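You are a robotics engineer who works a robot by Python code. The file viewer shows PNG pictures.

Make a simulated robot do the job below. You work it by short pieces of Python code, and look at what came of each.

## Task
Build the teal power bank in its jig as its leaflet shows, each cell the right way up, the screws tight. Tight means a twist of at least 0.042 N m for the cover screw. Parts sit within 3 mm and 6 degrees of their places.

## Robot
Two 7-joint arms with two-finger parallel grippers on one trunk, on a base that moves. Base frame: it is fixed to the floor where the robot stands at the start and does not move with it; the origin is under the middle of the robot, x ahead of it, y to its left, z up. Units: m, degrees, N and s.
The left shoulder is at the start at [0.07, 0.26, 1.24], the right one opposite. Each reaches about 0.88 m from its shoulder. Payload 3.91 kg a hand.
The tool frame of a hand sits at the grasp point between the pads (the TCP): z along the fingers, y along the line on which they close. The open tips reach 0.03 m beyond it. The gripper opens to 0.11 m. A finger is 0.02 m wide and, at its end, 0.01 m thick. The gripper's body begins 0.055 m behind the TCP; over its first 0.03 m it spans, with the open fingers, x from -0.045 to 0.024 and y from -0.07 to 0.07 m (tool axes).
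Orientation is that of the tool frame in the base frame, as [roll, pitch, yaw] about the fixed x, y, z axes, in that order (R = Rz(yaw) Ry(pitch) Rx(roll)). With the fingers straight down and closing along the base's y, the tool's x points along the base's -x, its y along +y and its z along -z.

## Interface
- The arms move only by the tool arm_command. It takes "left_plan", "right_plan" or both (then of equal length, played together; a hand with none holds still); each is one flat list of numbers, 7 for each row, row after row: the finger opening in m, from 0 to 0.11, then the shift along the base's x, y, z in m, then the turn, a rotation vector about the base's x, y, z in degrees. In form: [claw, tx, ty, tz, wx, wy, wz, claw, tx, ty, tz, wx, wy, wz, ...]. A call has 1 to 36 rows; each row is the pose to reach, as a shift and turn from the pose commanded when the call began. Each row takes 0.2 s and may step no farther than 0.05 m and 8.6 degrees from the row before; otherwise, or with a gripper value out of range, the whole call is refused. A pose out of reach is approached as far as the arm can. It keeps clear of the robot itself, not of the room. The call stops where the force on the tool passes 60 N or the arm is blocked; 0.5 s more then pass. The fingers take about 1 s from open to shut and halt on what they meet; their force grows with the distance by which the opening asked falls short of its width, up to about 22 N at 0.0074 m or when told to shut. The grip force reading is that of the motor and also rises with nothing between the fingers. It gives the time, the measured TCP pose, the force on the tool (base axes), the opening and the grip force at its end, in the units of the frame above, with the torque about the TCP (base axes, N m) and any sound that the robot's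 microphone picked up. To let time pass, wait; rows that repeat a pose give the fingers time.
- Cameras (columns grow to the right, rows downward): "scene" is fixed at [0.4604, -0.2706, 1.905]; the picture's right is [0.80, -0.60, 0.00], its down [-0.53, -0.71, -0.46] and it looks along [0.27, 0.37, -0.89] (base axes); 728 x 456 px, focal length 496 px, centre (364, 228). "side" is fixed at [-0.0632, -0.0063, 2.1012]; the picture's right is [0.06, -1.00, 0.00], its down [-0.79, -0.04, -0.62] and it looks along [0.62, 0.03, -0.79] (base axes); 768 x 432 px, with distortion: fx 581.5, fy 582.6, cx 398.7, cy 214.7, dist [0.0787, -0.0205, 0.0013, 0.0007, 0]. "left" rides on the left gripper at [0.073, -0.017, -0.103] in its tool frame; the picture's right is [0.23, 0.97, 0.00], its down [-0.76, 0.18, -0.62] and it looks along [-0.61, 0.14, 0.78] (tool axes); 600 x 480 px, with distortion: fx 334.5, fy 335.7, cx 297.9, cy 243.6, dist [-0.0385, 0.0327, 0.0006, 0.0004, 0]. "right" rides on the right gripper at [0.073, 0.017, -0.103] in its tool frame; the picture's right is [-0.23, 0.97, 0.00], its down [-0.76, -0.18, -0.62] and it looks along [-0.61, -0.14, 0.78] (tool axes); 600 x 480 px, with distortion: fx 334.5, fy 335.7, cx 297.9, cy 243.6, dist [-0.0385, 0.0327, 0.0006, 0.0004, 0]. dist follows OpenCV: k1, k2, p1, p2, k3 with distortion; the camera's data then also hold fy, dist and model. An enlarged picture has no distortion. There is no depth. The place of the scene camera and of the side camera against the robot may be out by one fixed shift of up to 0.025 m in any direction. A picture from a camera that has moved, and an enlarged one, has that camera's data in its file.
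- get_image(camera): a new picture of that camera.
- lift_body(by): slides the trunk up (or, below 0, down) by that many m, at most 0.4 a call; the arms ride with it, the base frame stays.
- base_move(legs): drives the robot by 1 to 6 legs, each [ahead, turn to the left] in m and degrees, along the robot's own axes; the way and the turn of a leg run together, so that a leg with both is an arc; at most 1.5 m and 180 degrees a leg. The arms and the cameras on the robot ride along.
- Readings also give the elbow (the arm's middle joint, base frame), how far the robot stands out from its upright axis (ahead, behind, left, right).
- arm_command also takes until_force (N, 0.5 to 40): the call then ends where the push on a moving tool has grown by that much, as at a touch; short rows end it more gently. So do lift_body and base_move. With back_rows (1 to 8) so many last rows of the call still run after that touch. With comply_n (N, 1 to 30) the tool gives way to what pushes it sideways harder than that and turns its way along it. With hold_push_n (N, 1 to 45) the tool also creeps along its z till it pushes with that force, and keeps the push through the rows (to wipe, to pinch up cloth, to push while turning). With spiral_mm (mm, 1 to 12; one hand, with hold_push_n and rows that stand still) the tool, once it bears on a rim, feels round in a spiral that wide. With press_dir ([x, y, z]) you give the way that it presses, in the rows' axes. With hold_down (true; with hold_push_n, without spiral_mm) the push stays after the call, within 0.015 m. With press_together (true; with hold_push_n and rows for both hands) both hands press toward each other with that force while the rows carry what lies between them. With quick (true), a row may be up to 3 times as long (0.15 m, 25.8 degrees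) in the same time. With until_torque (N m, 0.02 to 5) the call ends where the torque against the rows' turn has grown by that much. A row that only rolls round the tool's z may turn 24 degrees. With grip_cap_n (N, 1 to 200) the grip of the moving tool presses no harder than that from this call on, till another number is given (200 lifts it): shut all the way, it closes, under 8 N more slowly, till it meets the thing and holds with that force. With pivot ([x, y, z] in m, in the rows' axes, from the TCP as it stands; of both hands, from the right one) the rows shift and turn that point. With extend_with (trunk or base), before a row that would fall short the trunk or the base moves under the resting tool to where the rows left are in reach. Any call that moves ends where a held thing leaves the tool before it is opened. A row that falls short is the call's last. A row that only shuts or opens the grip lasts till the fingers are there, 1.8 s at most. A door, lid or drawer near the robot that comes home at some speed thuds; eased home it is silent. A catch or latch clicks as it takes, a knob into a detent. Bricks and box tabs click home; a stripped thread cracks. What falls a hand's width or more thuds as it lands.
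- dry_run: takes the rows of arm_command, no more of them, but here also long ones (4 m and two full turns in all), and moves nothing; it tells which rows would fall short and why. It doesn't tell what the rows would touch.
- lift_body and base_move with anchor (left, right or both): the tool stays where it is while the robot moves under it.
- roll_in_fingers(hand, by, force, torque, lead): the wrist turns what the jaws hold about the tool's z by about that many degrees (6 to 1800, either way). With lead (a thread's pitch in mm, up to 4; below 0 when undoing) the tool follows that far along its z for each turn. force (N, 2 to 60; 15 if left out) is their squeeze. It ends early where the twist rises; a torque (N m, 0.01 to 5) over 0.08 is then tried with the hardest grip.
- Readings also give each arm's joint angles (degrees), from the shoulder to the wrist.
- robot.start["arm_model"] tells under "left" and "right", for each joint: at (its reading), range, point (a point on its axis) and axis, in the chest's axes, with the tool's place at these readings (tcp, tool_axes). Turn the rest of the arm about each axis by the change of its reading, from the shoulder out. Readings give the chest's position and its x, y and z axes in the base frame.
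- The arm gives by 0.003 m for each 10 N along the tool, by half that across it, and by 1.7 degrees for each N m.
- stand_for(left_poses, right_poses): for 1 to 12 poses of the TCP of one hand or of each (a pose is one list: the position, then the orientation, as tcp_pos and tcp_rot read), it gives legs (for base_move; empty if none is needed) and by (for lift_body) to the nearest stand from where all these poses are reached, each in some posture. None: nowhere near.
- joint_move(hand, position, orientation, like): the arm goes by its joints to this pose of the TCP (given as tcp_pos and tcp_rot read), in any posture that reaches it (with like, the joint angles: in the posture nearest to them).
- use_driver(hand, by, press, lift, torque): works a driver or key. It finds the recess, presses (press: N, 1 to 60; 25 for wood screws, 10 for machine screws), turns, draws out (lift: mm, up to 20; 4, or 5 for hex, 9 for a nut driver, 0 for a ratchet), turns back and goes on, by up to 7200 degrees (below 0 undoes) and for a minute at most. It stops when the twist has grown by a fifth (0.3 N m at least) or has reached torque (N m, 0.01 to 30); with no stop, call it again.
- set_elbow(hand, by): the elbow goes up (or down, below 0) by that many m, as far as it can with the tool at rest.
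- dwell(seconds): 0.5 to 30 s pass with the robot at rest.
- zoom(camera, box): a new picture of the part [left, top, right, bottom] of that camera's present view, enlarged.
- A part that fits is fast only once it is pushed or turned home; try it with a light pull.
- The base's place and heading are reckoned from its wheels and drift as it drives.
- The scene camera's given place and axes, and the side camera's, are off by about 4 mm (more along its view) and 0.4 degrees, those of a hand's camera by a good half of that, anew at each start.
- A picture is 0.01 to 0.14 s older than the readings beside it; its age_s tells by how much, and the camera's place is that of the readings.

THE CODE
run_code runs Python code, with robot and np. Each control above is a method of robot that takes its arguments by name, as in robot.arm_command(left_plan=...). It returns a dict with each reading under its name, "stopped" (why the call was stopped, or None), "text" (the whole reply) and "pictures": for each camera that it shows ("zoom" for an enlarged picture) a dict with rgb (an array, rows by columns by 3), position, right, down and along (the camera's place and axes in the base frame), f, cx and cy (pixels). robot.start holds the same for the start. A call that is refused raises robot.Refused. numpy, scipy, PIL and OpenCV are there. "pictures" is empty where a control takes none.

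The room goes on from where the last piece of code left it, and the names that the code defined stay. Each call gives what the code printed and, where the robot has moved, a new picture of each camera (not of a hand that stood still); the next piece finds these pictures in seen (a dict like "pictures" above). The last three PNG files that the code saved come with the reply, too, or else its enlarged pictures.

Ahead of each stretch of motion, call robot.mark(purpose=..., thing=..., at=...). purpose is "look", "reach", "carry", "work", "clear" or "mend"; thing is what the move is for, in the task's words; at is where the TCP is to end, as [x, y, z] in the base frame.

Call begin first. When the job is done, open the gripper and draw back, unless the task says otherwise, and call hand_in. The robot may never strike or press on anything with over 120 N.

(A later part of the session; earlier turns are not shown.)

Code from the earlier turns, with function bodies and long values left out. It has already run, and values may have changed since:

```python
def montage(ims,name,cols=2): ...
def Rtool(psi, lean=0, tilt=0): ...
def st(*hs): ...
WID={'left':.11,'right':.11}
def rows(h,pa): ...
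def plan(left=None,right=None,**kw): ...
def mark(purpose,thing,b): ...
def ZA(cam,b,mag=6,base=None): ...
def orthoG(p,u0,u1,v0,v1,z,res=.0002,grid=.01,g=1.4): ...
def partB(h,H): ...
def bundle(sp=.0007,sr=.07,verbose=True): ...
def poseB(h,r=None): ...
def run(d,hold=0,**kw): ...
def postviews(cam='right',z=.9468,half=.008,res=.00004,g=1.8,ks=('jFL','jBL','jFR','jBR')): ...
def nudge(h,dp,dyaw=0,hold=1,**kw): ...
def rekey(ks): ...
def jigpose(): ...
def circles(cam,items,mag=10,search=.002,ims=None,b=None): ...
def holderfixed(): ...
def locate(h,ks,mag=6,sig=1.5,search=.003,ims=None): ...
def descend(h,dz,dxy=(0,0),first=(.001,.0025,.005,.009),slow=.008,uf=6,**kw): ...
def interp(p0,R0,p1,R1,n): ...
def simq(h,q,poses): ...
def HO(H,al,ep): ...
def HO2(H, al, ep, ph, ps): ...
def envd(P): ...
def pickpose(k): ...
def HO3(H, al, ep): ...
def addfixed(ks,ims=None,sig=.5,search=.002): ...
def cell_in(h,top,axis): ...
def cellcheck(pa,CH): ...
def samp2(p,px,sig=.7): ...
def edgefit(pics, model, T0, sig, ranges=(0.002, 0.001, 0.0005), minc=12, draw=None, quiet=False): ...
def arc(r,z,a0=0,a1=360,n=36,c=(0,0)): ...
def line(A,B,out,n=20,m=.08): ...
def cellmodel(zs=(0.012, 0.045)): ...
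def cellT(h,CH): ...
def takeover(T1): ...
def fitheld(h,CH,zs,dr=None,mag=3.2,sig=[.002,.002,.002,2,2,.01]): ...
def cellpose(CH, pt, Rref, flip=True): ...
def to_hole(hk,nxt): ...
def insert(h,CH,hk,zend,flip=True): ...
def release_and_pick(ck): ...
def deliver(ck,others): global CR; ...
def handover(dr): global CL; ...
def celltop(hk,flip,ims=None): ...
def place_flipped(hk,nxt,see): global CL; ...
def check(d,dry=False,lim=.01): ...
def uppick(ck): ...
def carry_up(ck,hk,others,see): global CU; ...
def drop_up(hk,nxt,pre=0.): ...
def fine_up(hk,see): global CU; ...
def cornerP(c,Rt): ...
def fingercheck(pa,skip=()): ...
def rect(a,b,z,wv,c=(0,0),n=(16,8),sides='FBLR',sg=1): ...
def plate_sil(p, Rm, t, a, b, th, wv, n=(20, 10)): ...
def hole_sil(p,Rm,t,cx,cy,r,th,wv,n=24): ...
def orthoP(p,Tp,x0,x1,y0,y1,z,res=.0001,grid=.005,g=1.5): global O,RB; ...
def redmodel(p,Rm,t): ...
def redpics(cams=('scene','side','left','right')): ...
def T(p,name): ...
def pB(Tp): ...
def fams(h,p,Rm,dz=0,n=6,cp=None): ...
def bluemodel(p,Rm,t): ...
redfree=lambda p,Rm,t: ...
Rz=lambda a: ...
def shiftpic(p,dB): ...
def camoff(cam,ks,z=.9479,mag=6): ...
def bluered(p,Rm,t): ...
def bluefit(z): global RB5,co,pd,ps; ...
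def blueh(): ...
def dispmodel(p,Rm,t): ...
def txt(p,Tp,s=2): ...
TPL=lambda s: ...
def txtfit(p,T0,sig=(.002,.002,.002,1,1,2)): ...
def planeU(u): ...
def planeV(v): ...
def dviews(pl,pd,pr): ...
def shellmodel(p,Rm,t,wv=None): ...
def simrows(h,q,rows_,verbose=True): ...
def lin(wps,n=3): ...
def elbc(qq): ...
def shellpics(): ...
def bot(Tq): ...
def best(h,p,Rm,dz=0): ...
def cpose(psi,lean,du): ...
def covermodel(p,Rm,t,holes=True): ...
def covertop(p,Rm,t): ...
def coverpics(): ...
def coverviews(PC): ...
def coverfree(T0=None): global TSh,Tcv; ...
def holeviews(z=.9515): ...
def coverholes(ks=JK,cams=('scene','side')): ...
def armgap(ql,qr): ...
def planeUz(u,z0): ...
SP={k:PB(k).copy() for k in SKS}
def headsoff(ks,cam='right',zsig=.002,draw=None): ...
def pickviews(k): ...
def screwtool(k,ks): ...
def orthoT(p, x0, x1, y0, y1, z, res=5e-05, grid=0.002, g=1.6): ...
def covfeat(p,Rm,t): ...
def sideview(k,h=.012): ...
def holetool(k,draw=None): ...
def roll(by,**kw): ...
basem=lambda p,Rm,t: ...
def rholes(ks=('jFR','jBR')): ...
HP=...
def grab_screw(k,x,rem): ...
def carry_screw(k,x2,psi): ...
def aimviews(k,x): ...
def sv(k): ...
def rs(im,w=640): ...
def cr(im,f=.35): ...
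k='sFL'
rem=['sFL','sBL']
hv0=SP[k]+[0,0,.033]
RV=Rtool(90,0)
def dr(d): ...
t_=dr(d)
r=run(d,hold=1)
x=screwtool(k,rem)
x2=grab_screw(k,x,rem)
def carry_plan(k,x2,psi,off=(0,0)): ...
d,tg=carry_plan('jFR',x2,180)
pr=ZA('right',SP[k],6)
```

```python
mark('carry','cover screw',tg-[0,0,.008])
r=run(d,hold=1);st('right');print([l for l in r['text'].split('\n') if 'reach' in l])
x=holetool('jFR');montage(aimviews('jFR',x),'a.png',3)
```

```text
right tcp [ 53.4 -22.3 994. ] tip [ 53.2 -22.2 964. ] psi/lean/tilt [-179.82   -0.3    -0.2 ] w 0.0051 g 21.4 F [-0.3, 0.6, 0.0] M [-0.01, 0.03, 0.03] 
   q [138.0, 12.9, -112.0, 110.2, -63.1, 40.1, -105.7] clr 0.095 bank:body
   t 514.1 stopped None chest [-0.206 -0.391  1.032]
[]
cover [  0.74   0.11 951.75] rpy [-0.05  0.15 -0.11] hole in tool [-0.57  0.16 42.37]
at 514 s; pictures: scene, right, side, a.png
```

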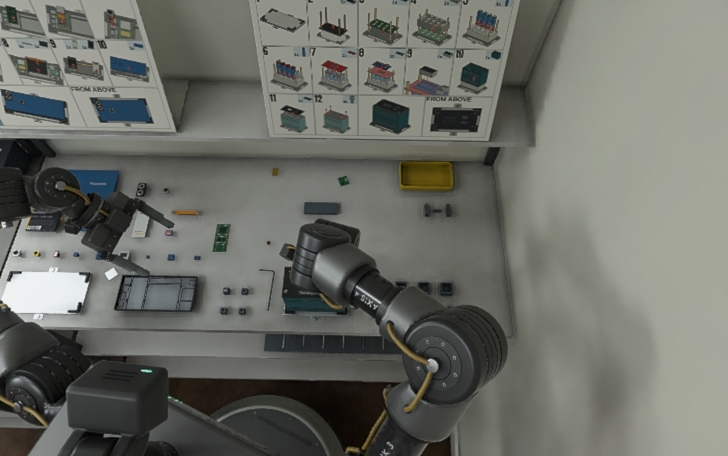

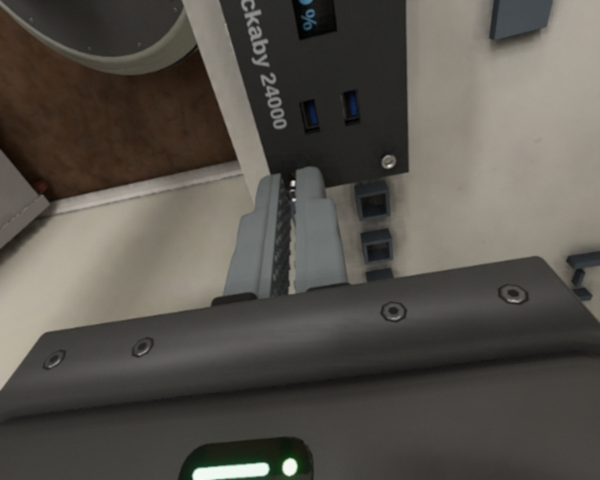

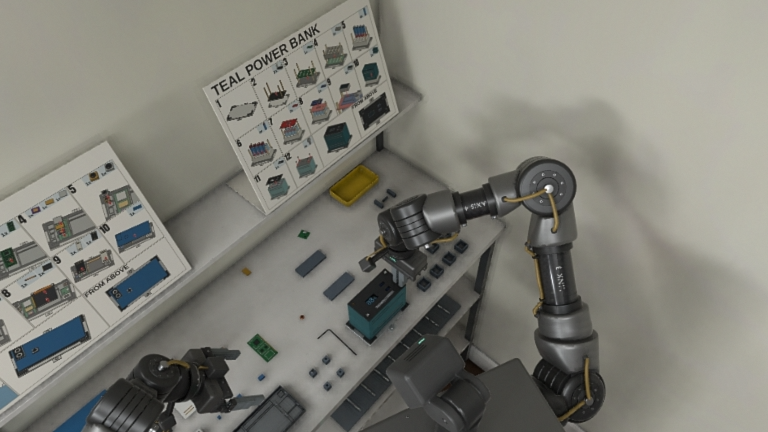

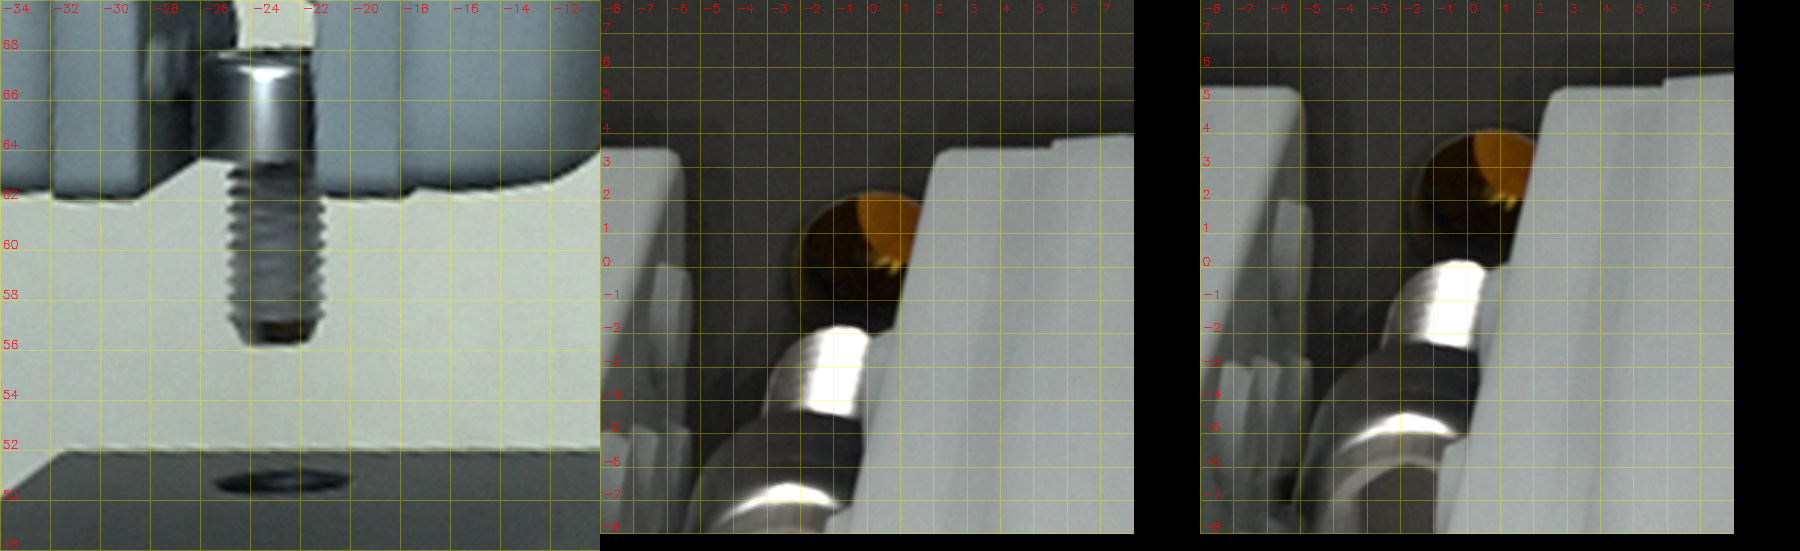

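```python
p0_,_=poseB('right')
r=descend('right',.0112,(-.8,.6),first=(.001,.003,.0048,.0063,.0078,.009,.010),uf=3);st('right')
print('went',np.round((poseB('right')[0]-p0_)*1e3,2))
x=holetool('jFR');montage(aimviews('jFR',x),'a.png',3)
```

```text
STOPPED: stopped in row 6 (right hand): the force on the tool changed by as much as was asked; the commanded pose now l
right tcp [ 52.4 -21.9 988. ] tip [ 52.2 -21.7 958. ] psi/lean/tilt [-179.82   -0.3    -0.3 ] w 0.0051 g 22.0 F [0.1, 1.1, -0.2] M [-0.1, 0.0, 0.0] 
   q [137.4, 12.8, -111.9, 110.7, -62.9, 39.2, -105.1] clr 0.090 bank:body
   t 515.8 stopped stopped in row 6 (right hand): the force on the tool changed by as much as was asked; the commanded pose now lies on the row's line, as far along as the tool got chest [-0.206 -0.392  1.032]
went [-0.95  0.37 -6.04]
cover [  0.82   0.38 951.34] rpy [ 0.04  0.15 -0.19] hole in tool [-1.92 -0.13 36.8 ]
at 516 s; pictures: scene, right, side, a.png
```

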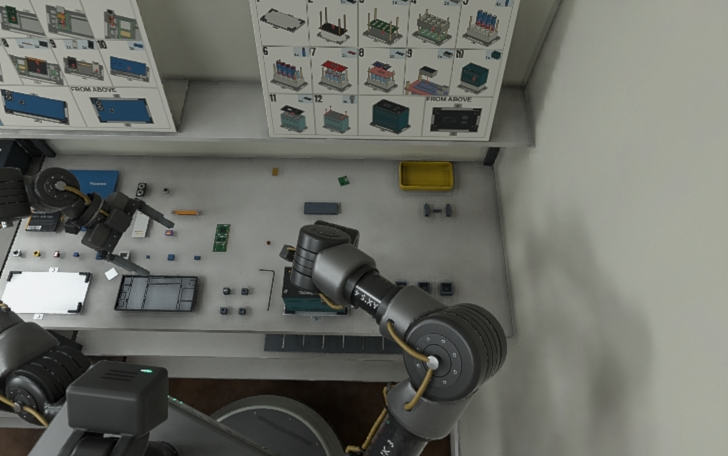

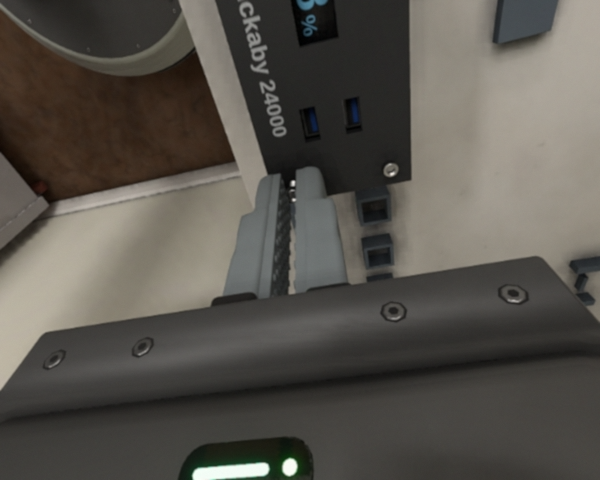

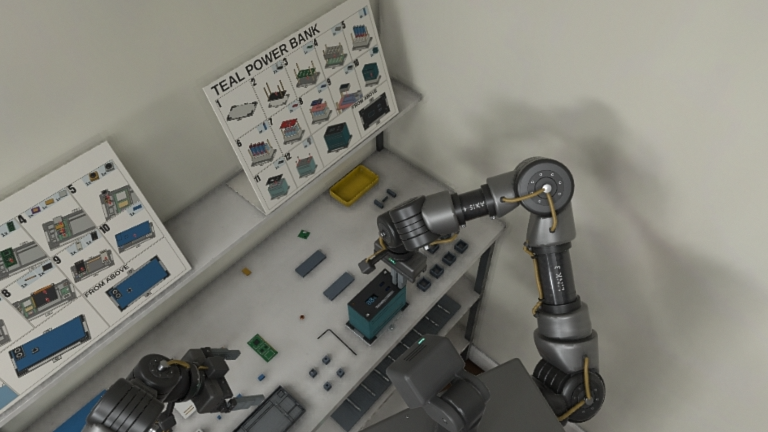

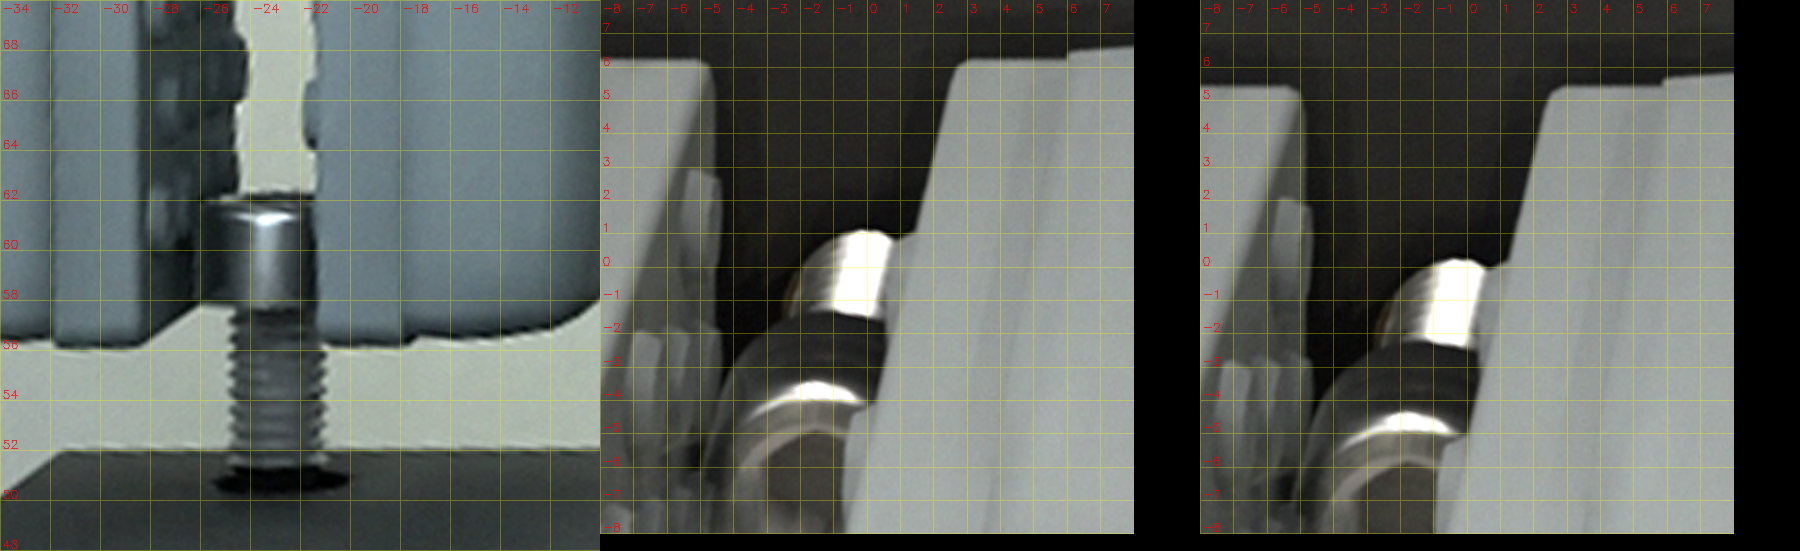

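```python
p0_,Rm=poseB('right');q_=p0_+[.0006,.0005,0]
r=run({'right':[(q_+[0,0,z],Rm,0.) for z in(.0003,0,-.001,-.002,-.003,-.004,-.005)]},until_force=3);st('right')
print('went',np.round((poseB('right')[0]-p0_)*1e3,2))
x=holetool('jFR');montage(aimviews('jFR',x),'a.png',3)
```

```text
STOPPED: stopped in row 7 (right hand): the force on the tool changed by as much as was asked; the commanded pose now l
right tcp [ 52.4 -21.9 984. ] tip [ 52.3 -21.8 954. ] psi/lean/tilt [-179.82   -0.3    -0.2 ] w 0.0051 g 22.1 F [-1.5, -0.1, -2.4] M [0.0, 0.01, 0.02] 
   q [136.9, 12.8, -112.0, 110.9, -62.8, 38.7, -105.0] clr 0.085 bank:body
   t 517.9 stopped stopped in row 7 (right hand): the force on the tool changed by as much as was asked; the commanded pose now lies on the row's line, as far along as the tool got chest [-0.206 -0.391  1.032]
went [ 0.01 -0.03 -3.94]
cover [ -0.16  -0.95 951.65] rpy [-0.02  0.04 -0.28] hole in tool [-1.03 -0.87 32.27]
at 518 s; pictures: scene, right, side, a.png
```

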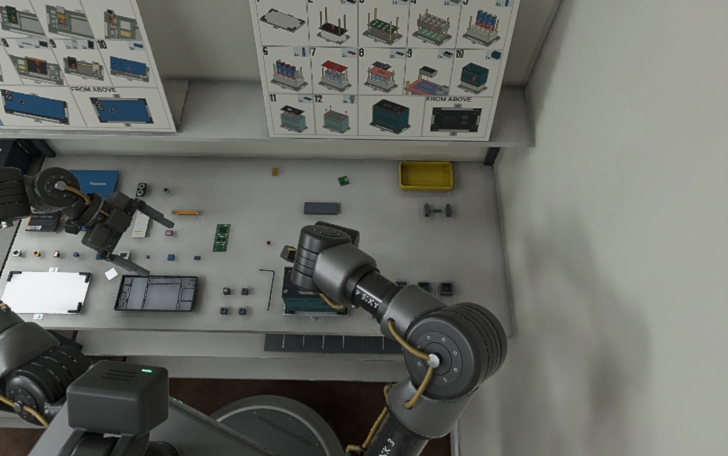

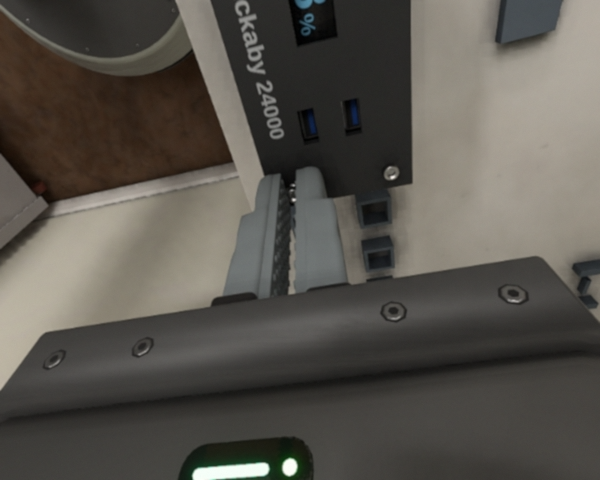

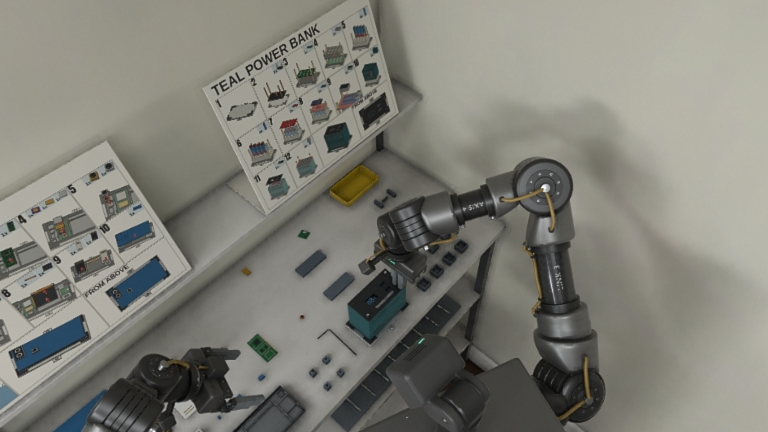

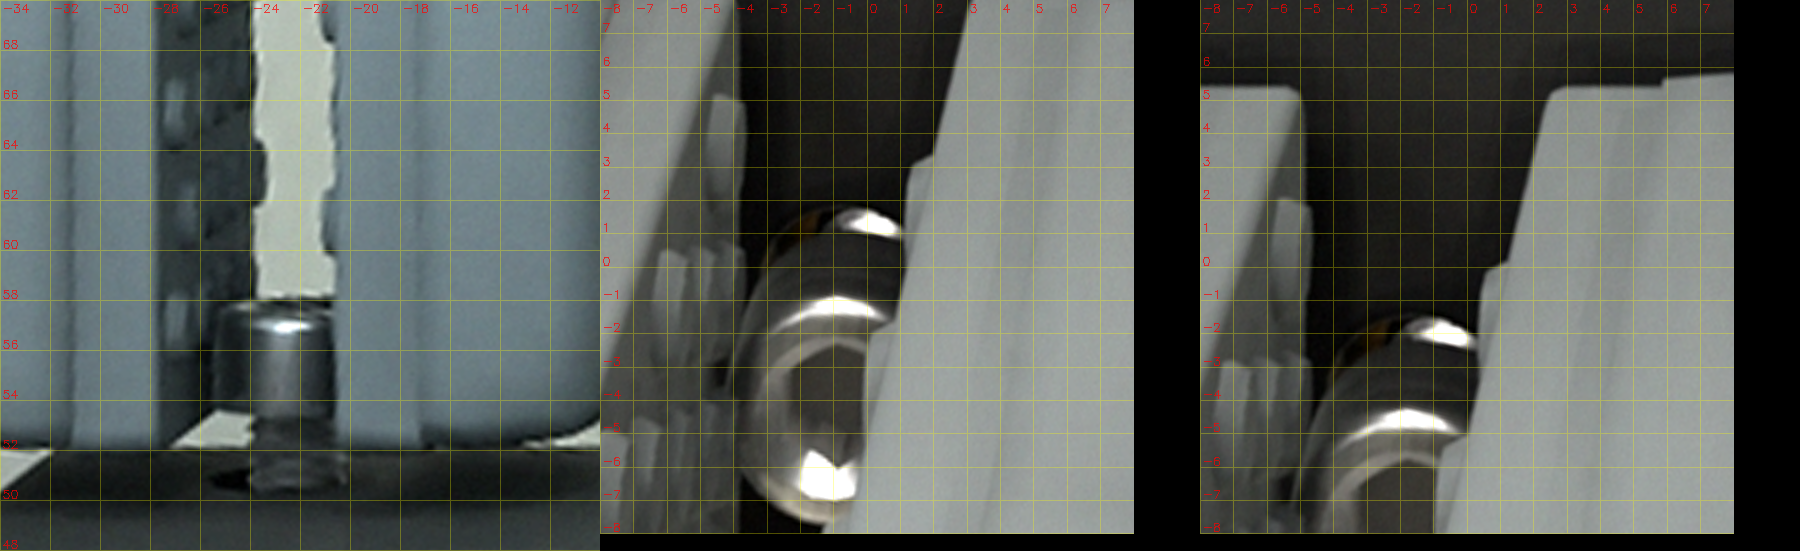

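```python
mark('work','cover screw',HP['jFR']+[0,0,.031])
r=roll(1800,force=20,torque=.065,lead=.2)
sv('jFR');done=['jFL','jBR','jFR'];x=holetool('jFR')
```

```text
['time: 581.8', 'fingers rolled: 1340.0', 'strokes: 8']
right tcp [ 52.4 -21.8 982.8] tip [ 52.8 -22.  952.8] psi/lean/tilt [-81.11  -0.5    0.6 ] w 0.0122 g 0.1 F [0.0, 0.0, 0.1] M [0.0, 0.03, -0.02] 
   q [125.0, 14.1, -94.5, 108.3, -83.8, 33.6, 152.0] clr 0.082 bank:body
   t 581.8 stopped None chest [-0.206 -0.392  1.031]
cover [  0.17  -0.43 952.22] rpy [ 0.   -0.05 -0.13] hole in tool [ 0.63 -0.27 30.55]
at 582 s; pictures: scene, right, side, a.png
```

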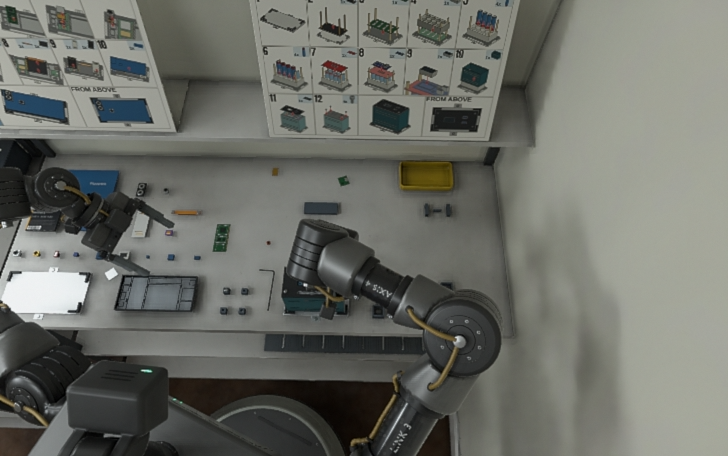

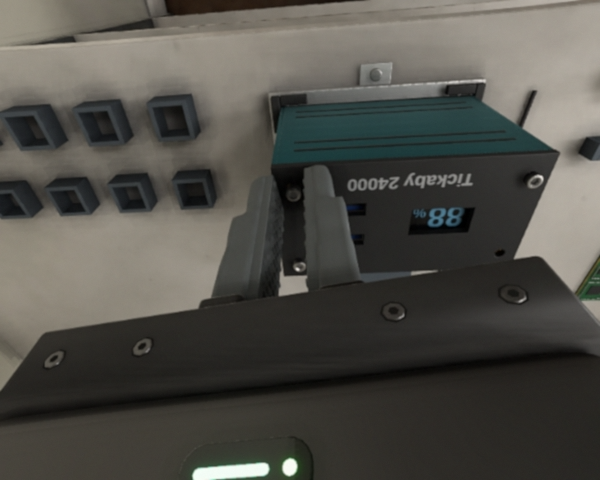

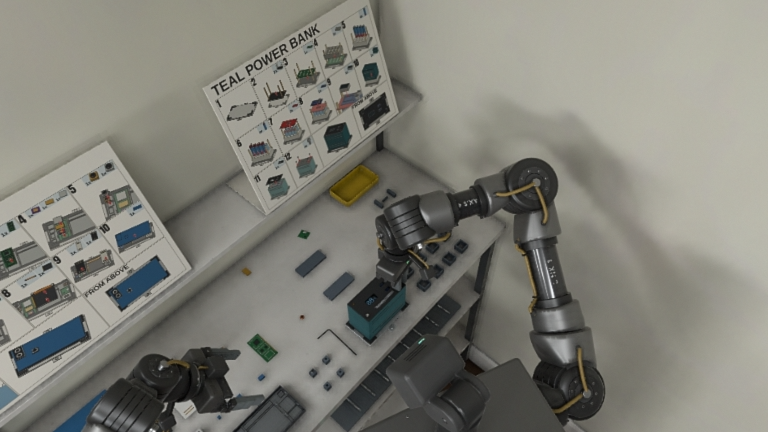

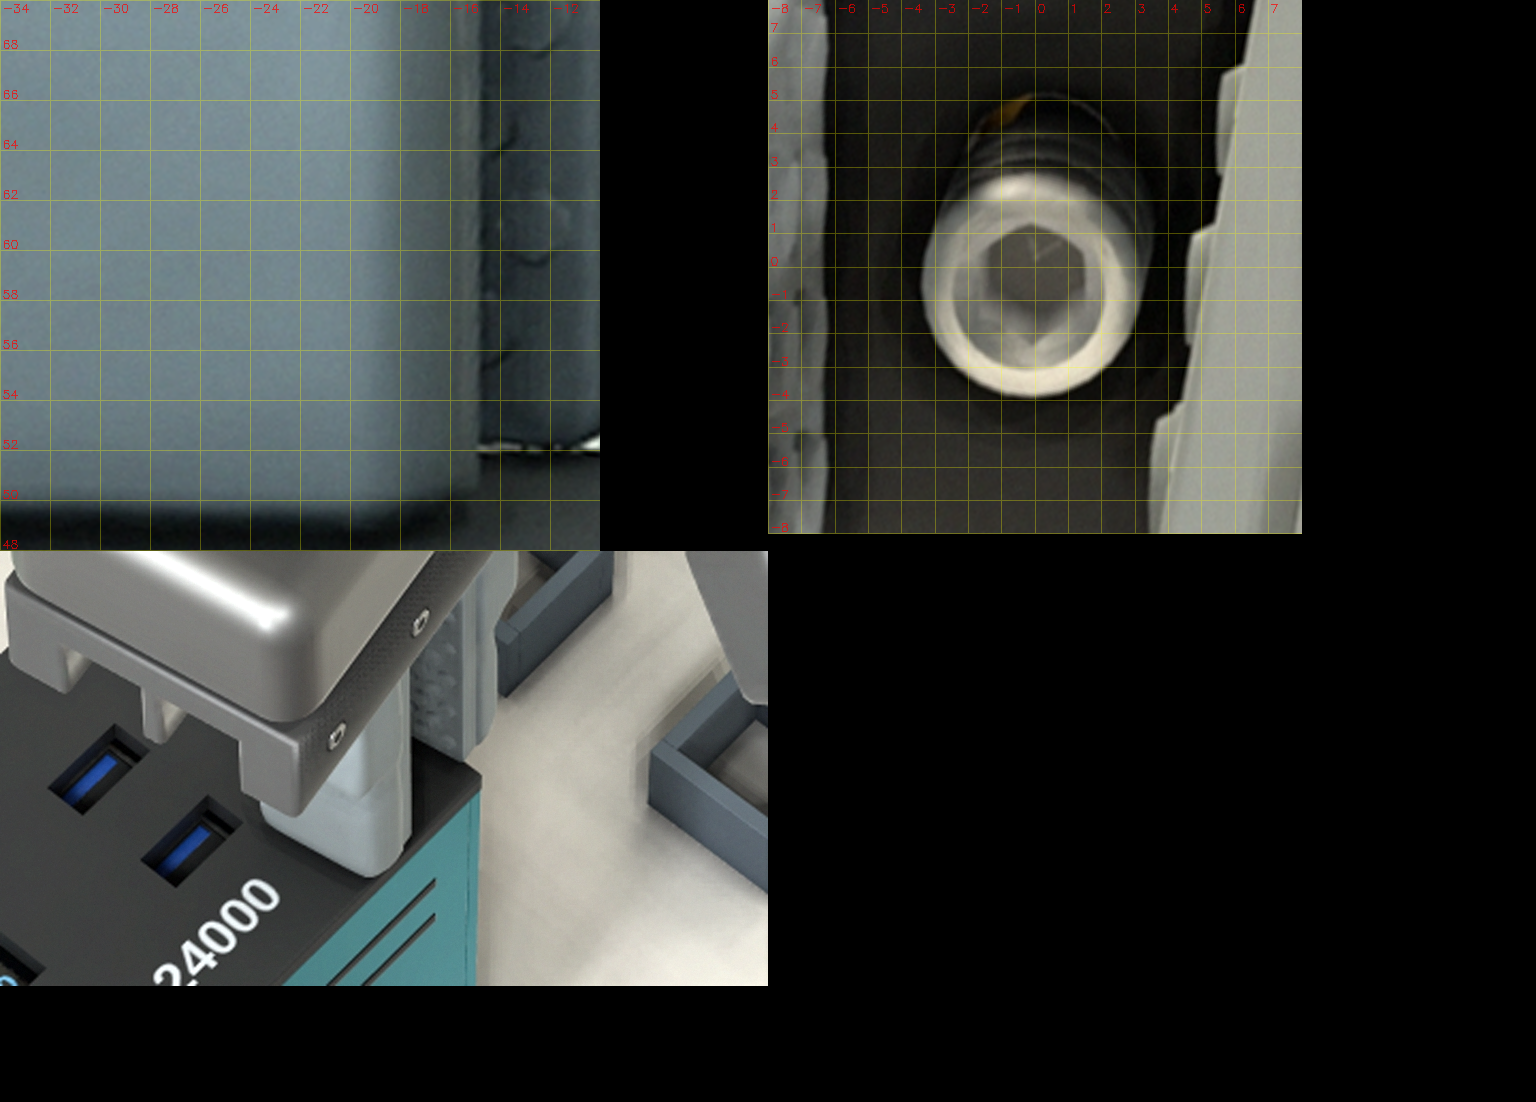

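```python
r=nudge('right',[0,0,.8],hold=0)
r=roll(800,force=20,torque=.065,lead=.2)
sv('jFR');x=holetool('jFR')
```

```text
['time: 637.3', 'fingers rolled: 800.0', 'strokes: 6']
right tcp [ 53.5 -22.  985.1] tip [ 54.1 -21.9 955.1] psi/lean/tilt [18.58 -1.1  -0.3 ] w 0.0121 g 0.1 F [0.2, -0.4, -0.8] M [0.06, -0.01, 0.02] 
   q [125.2, 14.0, -94.4, 108.7, -83.9, 33.3, 52.5] clr 0.083 bank:body
   t 637.3 stopped None chest [-0.207 -0.391  1.031]
cover [  2.12  -0.87 953.15] rpy [ 0.01  0.02 -0.01] hole in tool [ 0.67  1.22 31.99]
at 637 s; pictures: scene, right, side, a.png
```

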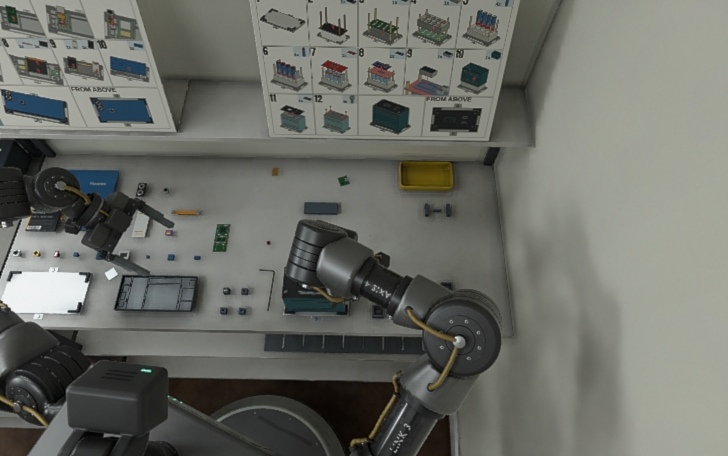

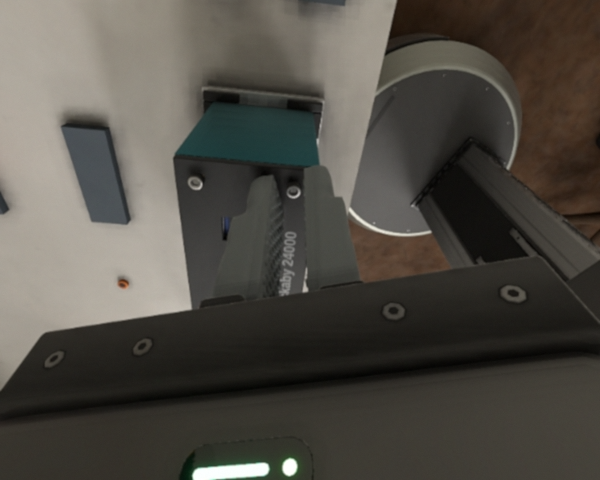

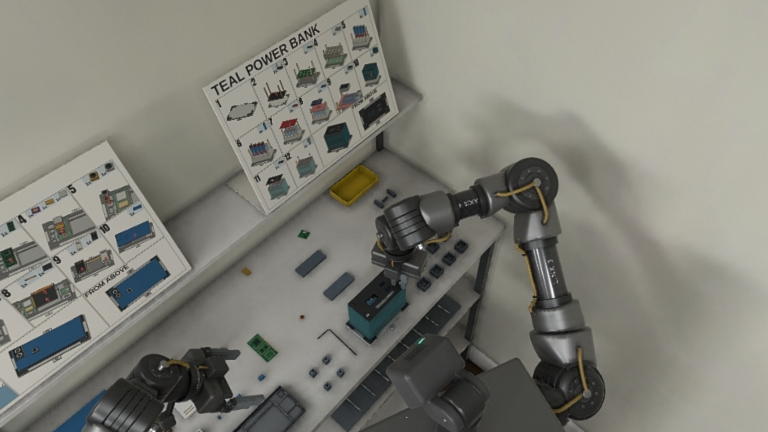

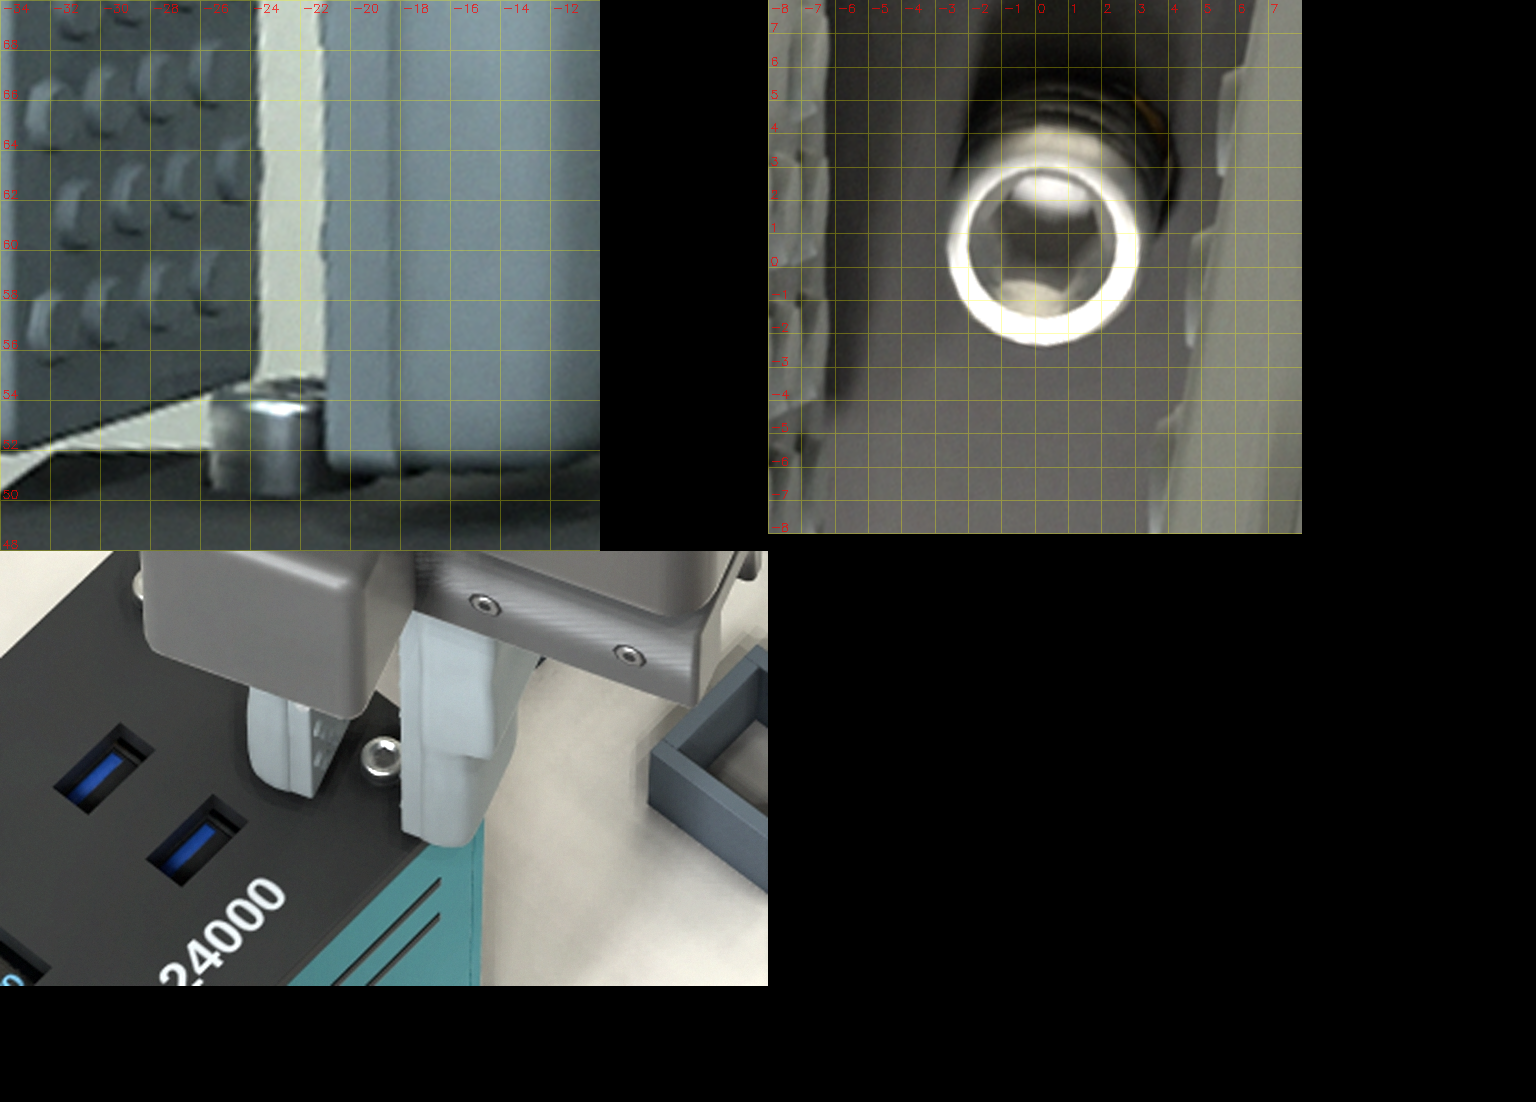

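```python
p,Rm=poseB('right')
r=run({'right':[(p+[0,0,-.0012],Rm,WID['right'])]},hold=1);st('right');x=holetool('jFR')
print(r['text'][:0]);sv('jFR')
```

```text
right tcp [ 52.3 -21.6 983.2] tip [ 52.9 -21.6 953.2] psi/lean/tilt [18.58 -1.1  -0.3 ] w 0.0121 g 0.1 F [0.7, 0.1, 0.3] M [0.01, -0.02, -0.02] 
   q [126.4, 13.9, -96.3, 108.9, -81.8, 33.8, 52.9] clr 0.082 bank:body
   t 637.9 stopped None chest [-0.207 -0.391  1.031]
cover [  1.52  -0.21 951.57] rpy [ 0.02  0.03 -0.05] hole in tool [ 1.99  1.73 31.13]
at 638 s; pictures: scene, side, a.png
```

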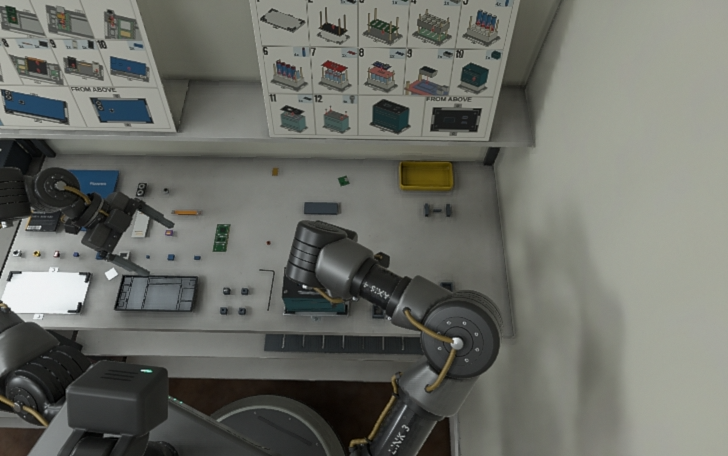

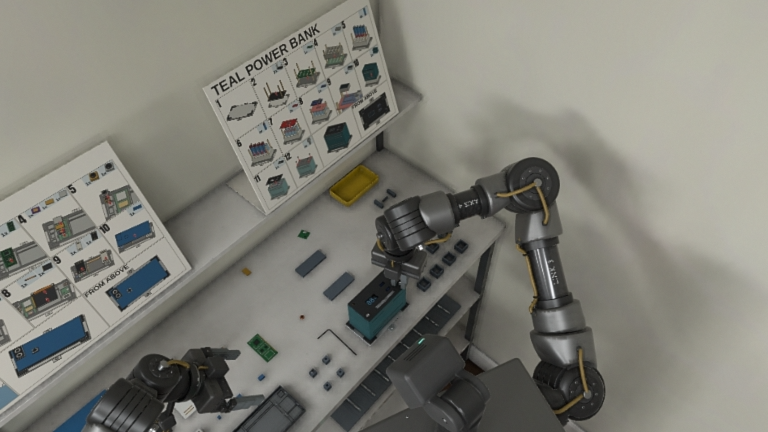

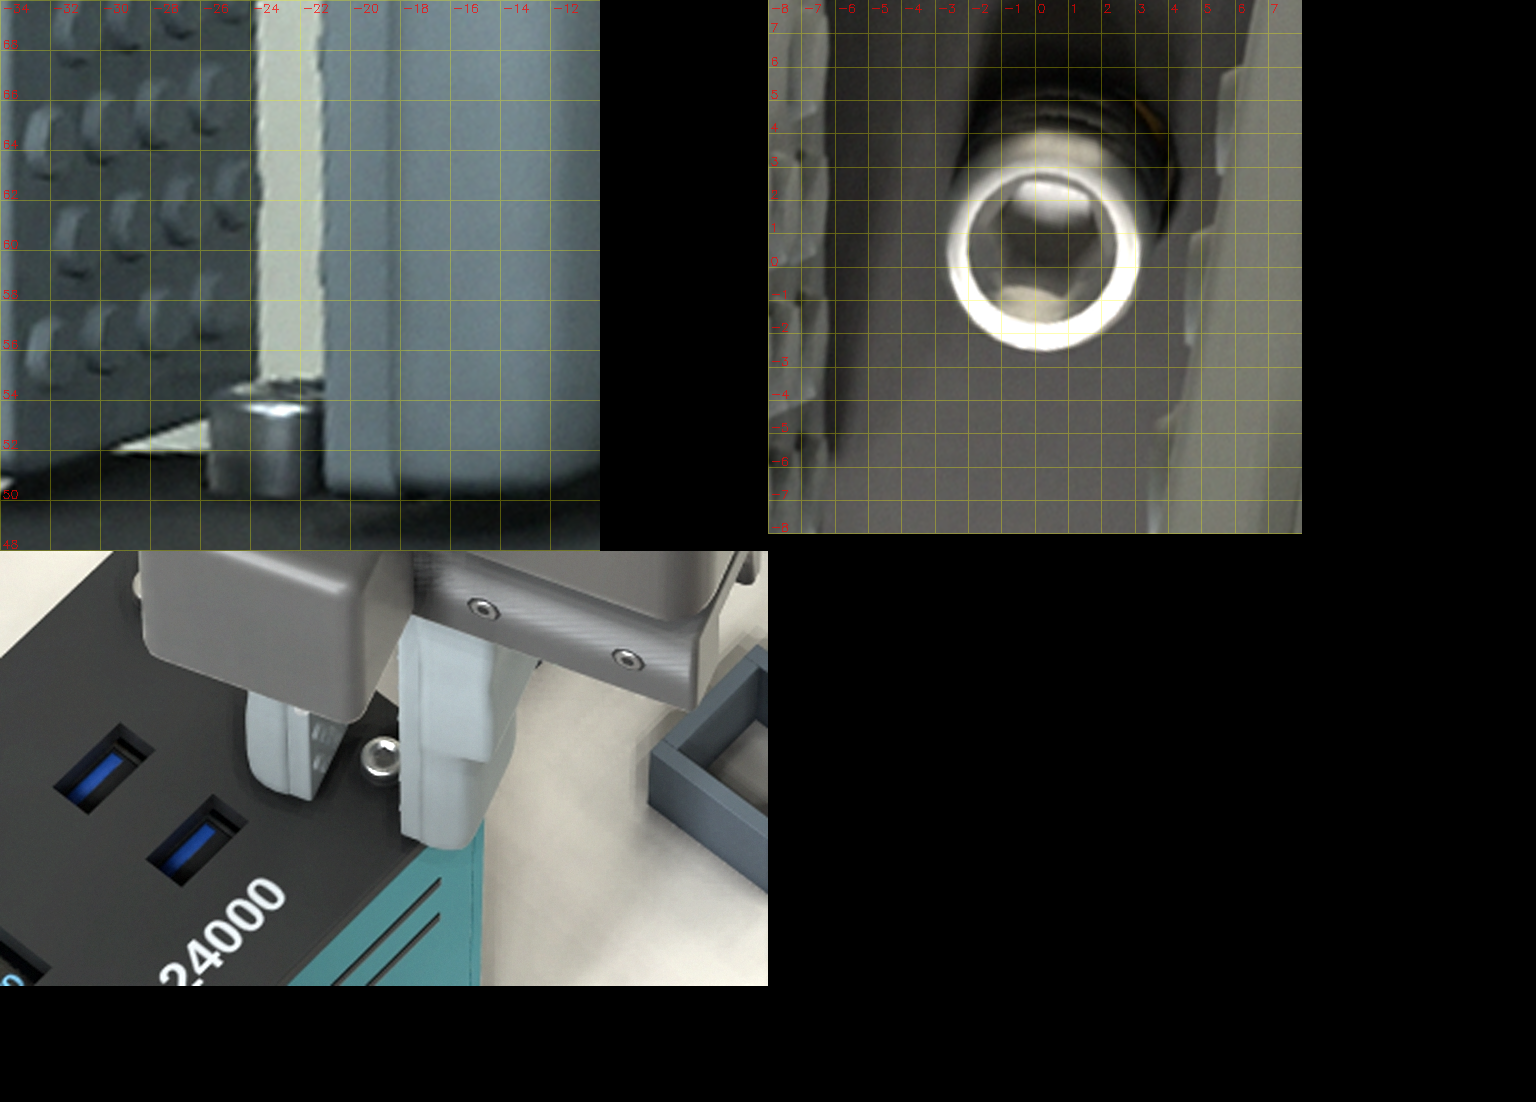

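```python
def hexview(k,z=.027):
    pr=ZA('right',HP[k]+[0,0,.004],6);c_=HP[k]
    return orthoG(pr,c_[0]-.006,c_[0]+.006,c_[1]-.006,c_[1]+.006,.9555,.000025,.001,1.6)
h0=hexview('jFR')
r=roll(160,force=25,torque=.06,lead=.2)
h1=hexview('jFR');montage([h0,h1,sideview('jFR')],'a.png',3)
```

```text
['time: 658.2', 'fingers rolled: 94.0', 'strokes: 4', 'stopped: the twist at the wrist rose to the torque asked for']
right tcp [ 52.5 -21.6 983.6] tip [ 53.  -21.6 953.6] psi/lean/tilt [21.98 -0.9  -0.4 ] w 0.0131 g 0.0 F [0.1, -0.3, 0.3] M [-0.01, 0.0, -0.01] 
   q [125.7, 14.0, -95.3, 108.7, -83.0, 33.5, 49.3] clr 0.082 bank:body
   t 658.2 stopped the twist at the wrist rose to the torque asked for chest [-0.207 -0.391  1.031]
at 658 s; pictures: scene, right, side, a.png
```

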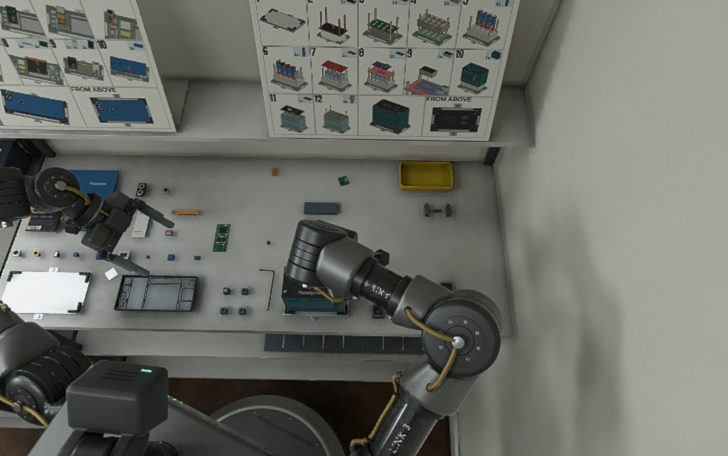

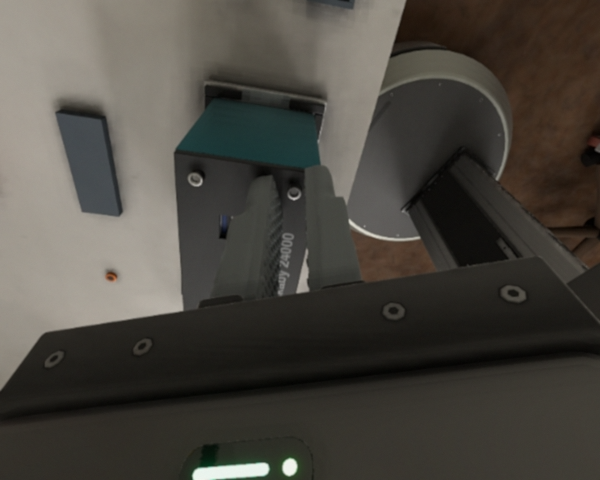

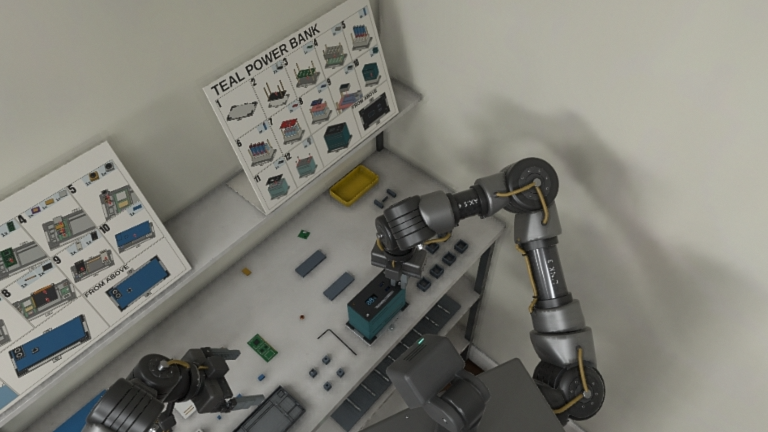

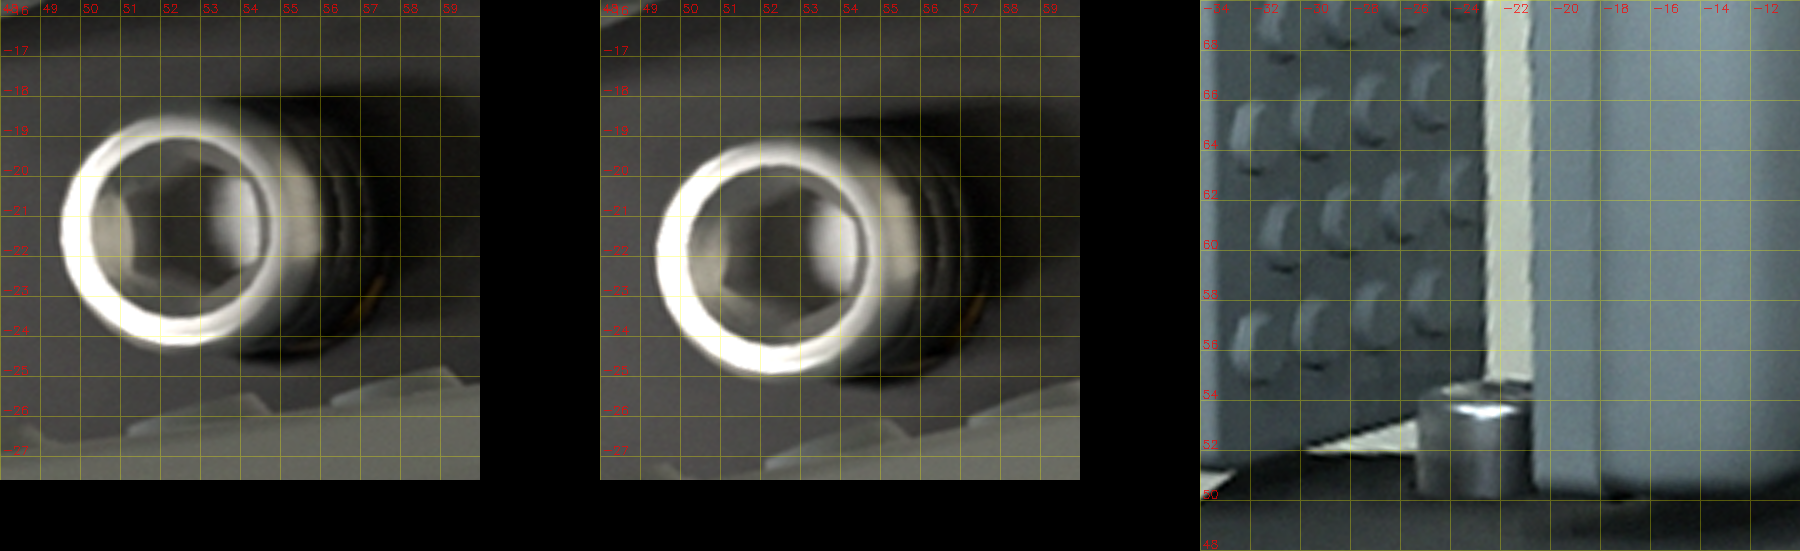

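```python
p,Rm=poseB('right');Rt=Rtool(10,0);tg=HP['jFL']+[0,0,.0318]
mark('reach','cover screw',tg)
d=plan(right=[(p+[0,0,.009],Rm,.014,.008),(p+[-.02,0,.016],Rtool(19,0),.014,.025),(tg+[.015,0,.016],Rt,.014,.04),(tg+[0,0,.009],Rt,.014,.015),(tg,Rt,.014,.005)])
t_=dr(d);print(t_,len(d['right']));assert 'every row' in t_
check(d,dry=False,lim=.015)
print([np.round(x_[0]*1e3,1).tolist() for x_ in d['right']])
```

```text
every row is in reach 9
sim right 9 rows, worst (0.084, 'bank:body', 8) end q [125.   2. -90. 105. -81.  34.  73.] unreached []
arms (0.231, 'body', 'motor', 8)
[[52.5, -21.6, 987.1], [48.3, -21.6, 994.1], [24.4, -21.6, 999.6], [-10.4, -21.6, 999.4], [-39.8, -21.6, 998.0], [-51.6, -21.6, 992.5], [-52.0, -21.6, 988.1], [-52.0, -21.6, 984.8], [-52.0, -21.6, 983.3]]
at 658 s; pictures: scene, side
```

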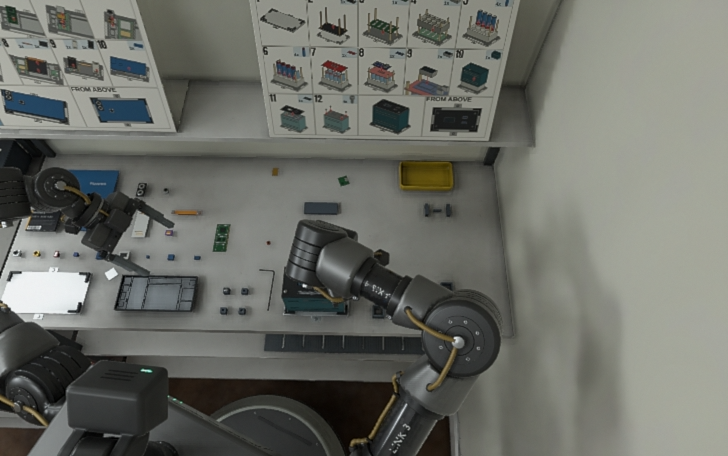

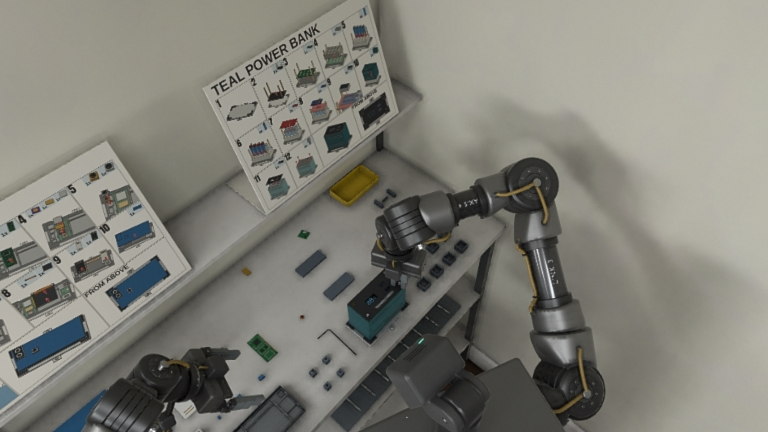

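```python
tg=np.array([-.0531,-.0216,.9838]);mark('reach','cover screw',tg)
d=plan(right=[(p+[0,0,.009],Rm,.014,.008),(p+[-.02,0,.016],Rtool(19,0),.014,.025),(tg+[.015,0,.016],Rt,.014,.04),(tg+[0,0,.009],Rt,.014,.012),(tg,Rt,.014,.004)])
r=run(d,hold=1);st('right');x=holetool('jFL');sv('jFL')
```

```text
right tcp [-53.6 -21.1 984.3] tip [-53.5 -21.  954.3] psi/lean/tilt [ 9.98 -0.1   0.1 ] w 0.0131 g 0.0 F [0.1, 0.1, -0.4] M [0.0, -0.03, 0.03] 
   q [133.3, 1.0, -100.3, 106.5, -66.8, 38.4, 76.1] clr 0.084 bank:body
   t 660.3 stopped None chest [-0.206 -0.393  1.031]
cover [ -0.15  -0.67 952.93] rpy [-0.03 -0.01  0.1 ] hole in tool [ 0.17  2.   31.46]
at 660 s; pictures: scene, right, side, a.png
```

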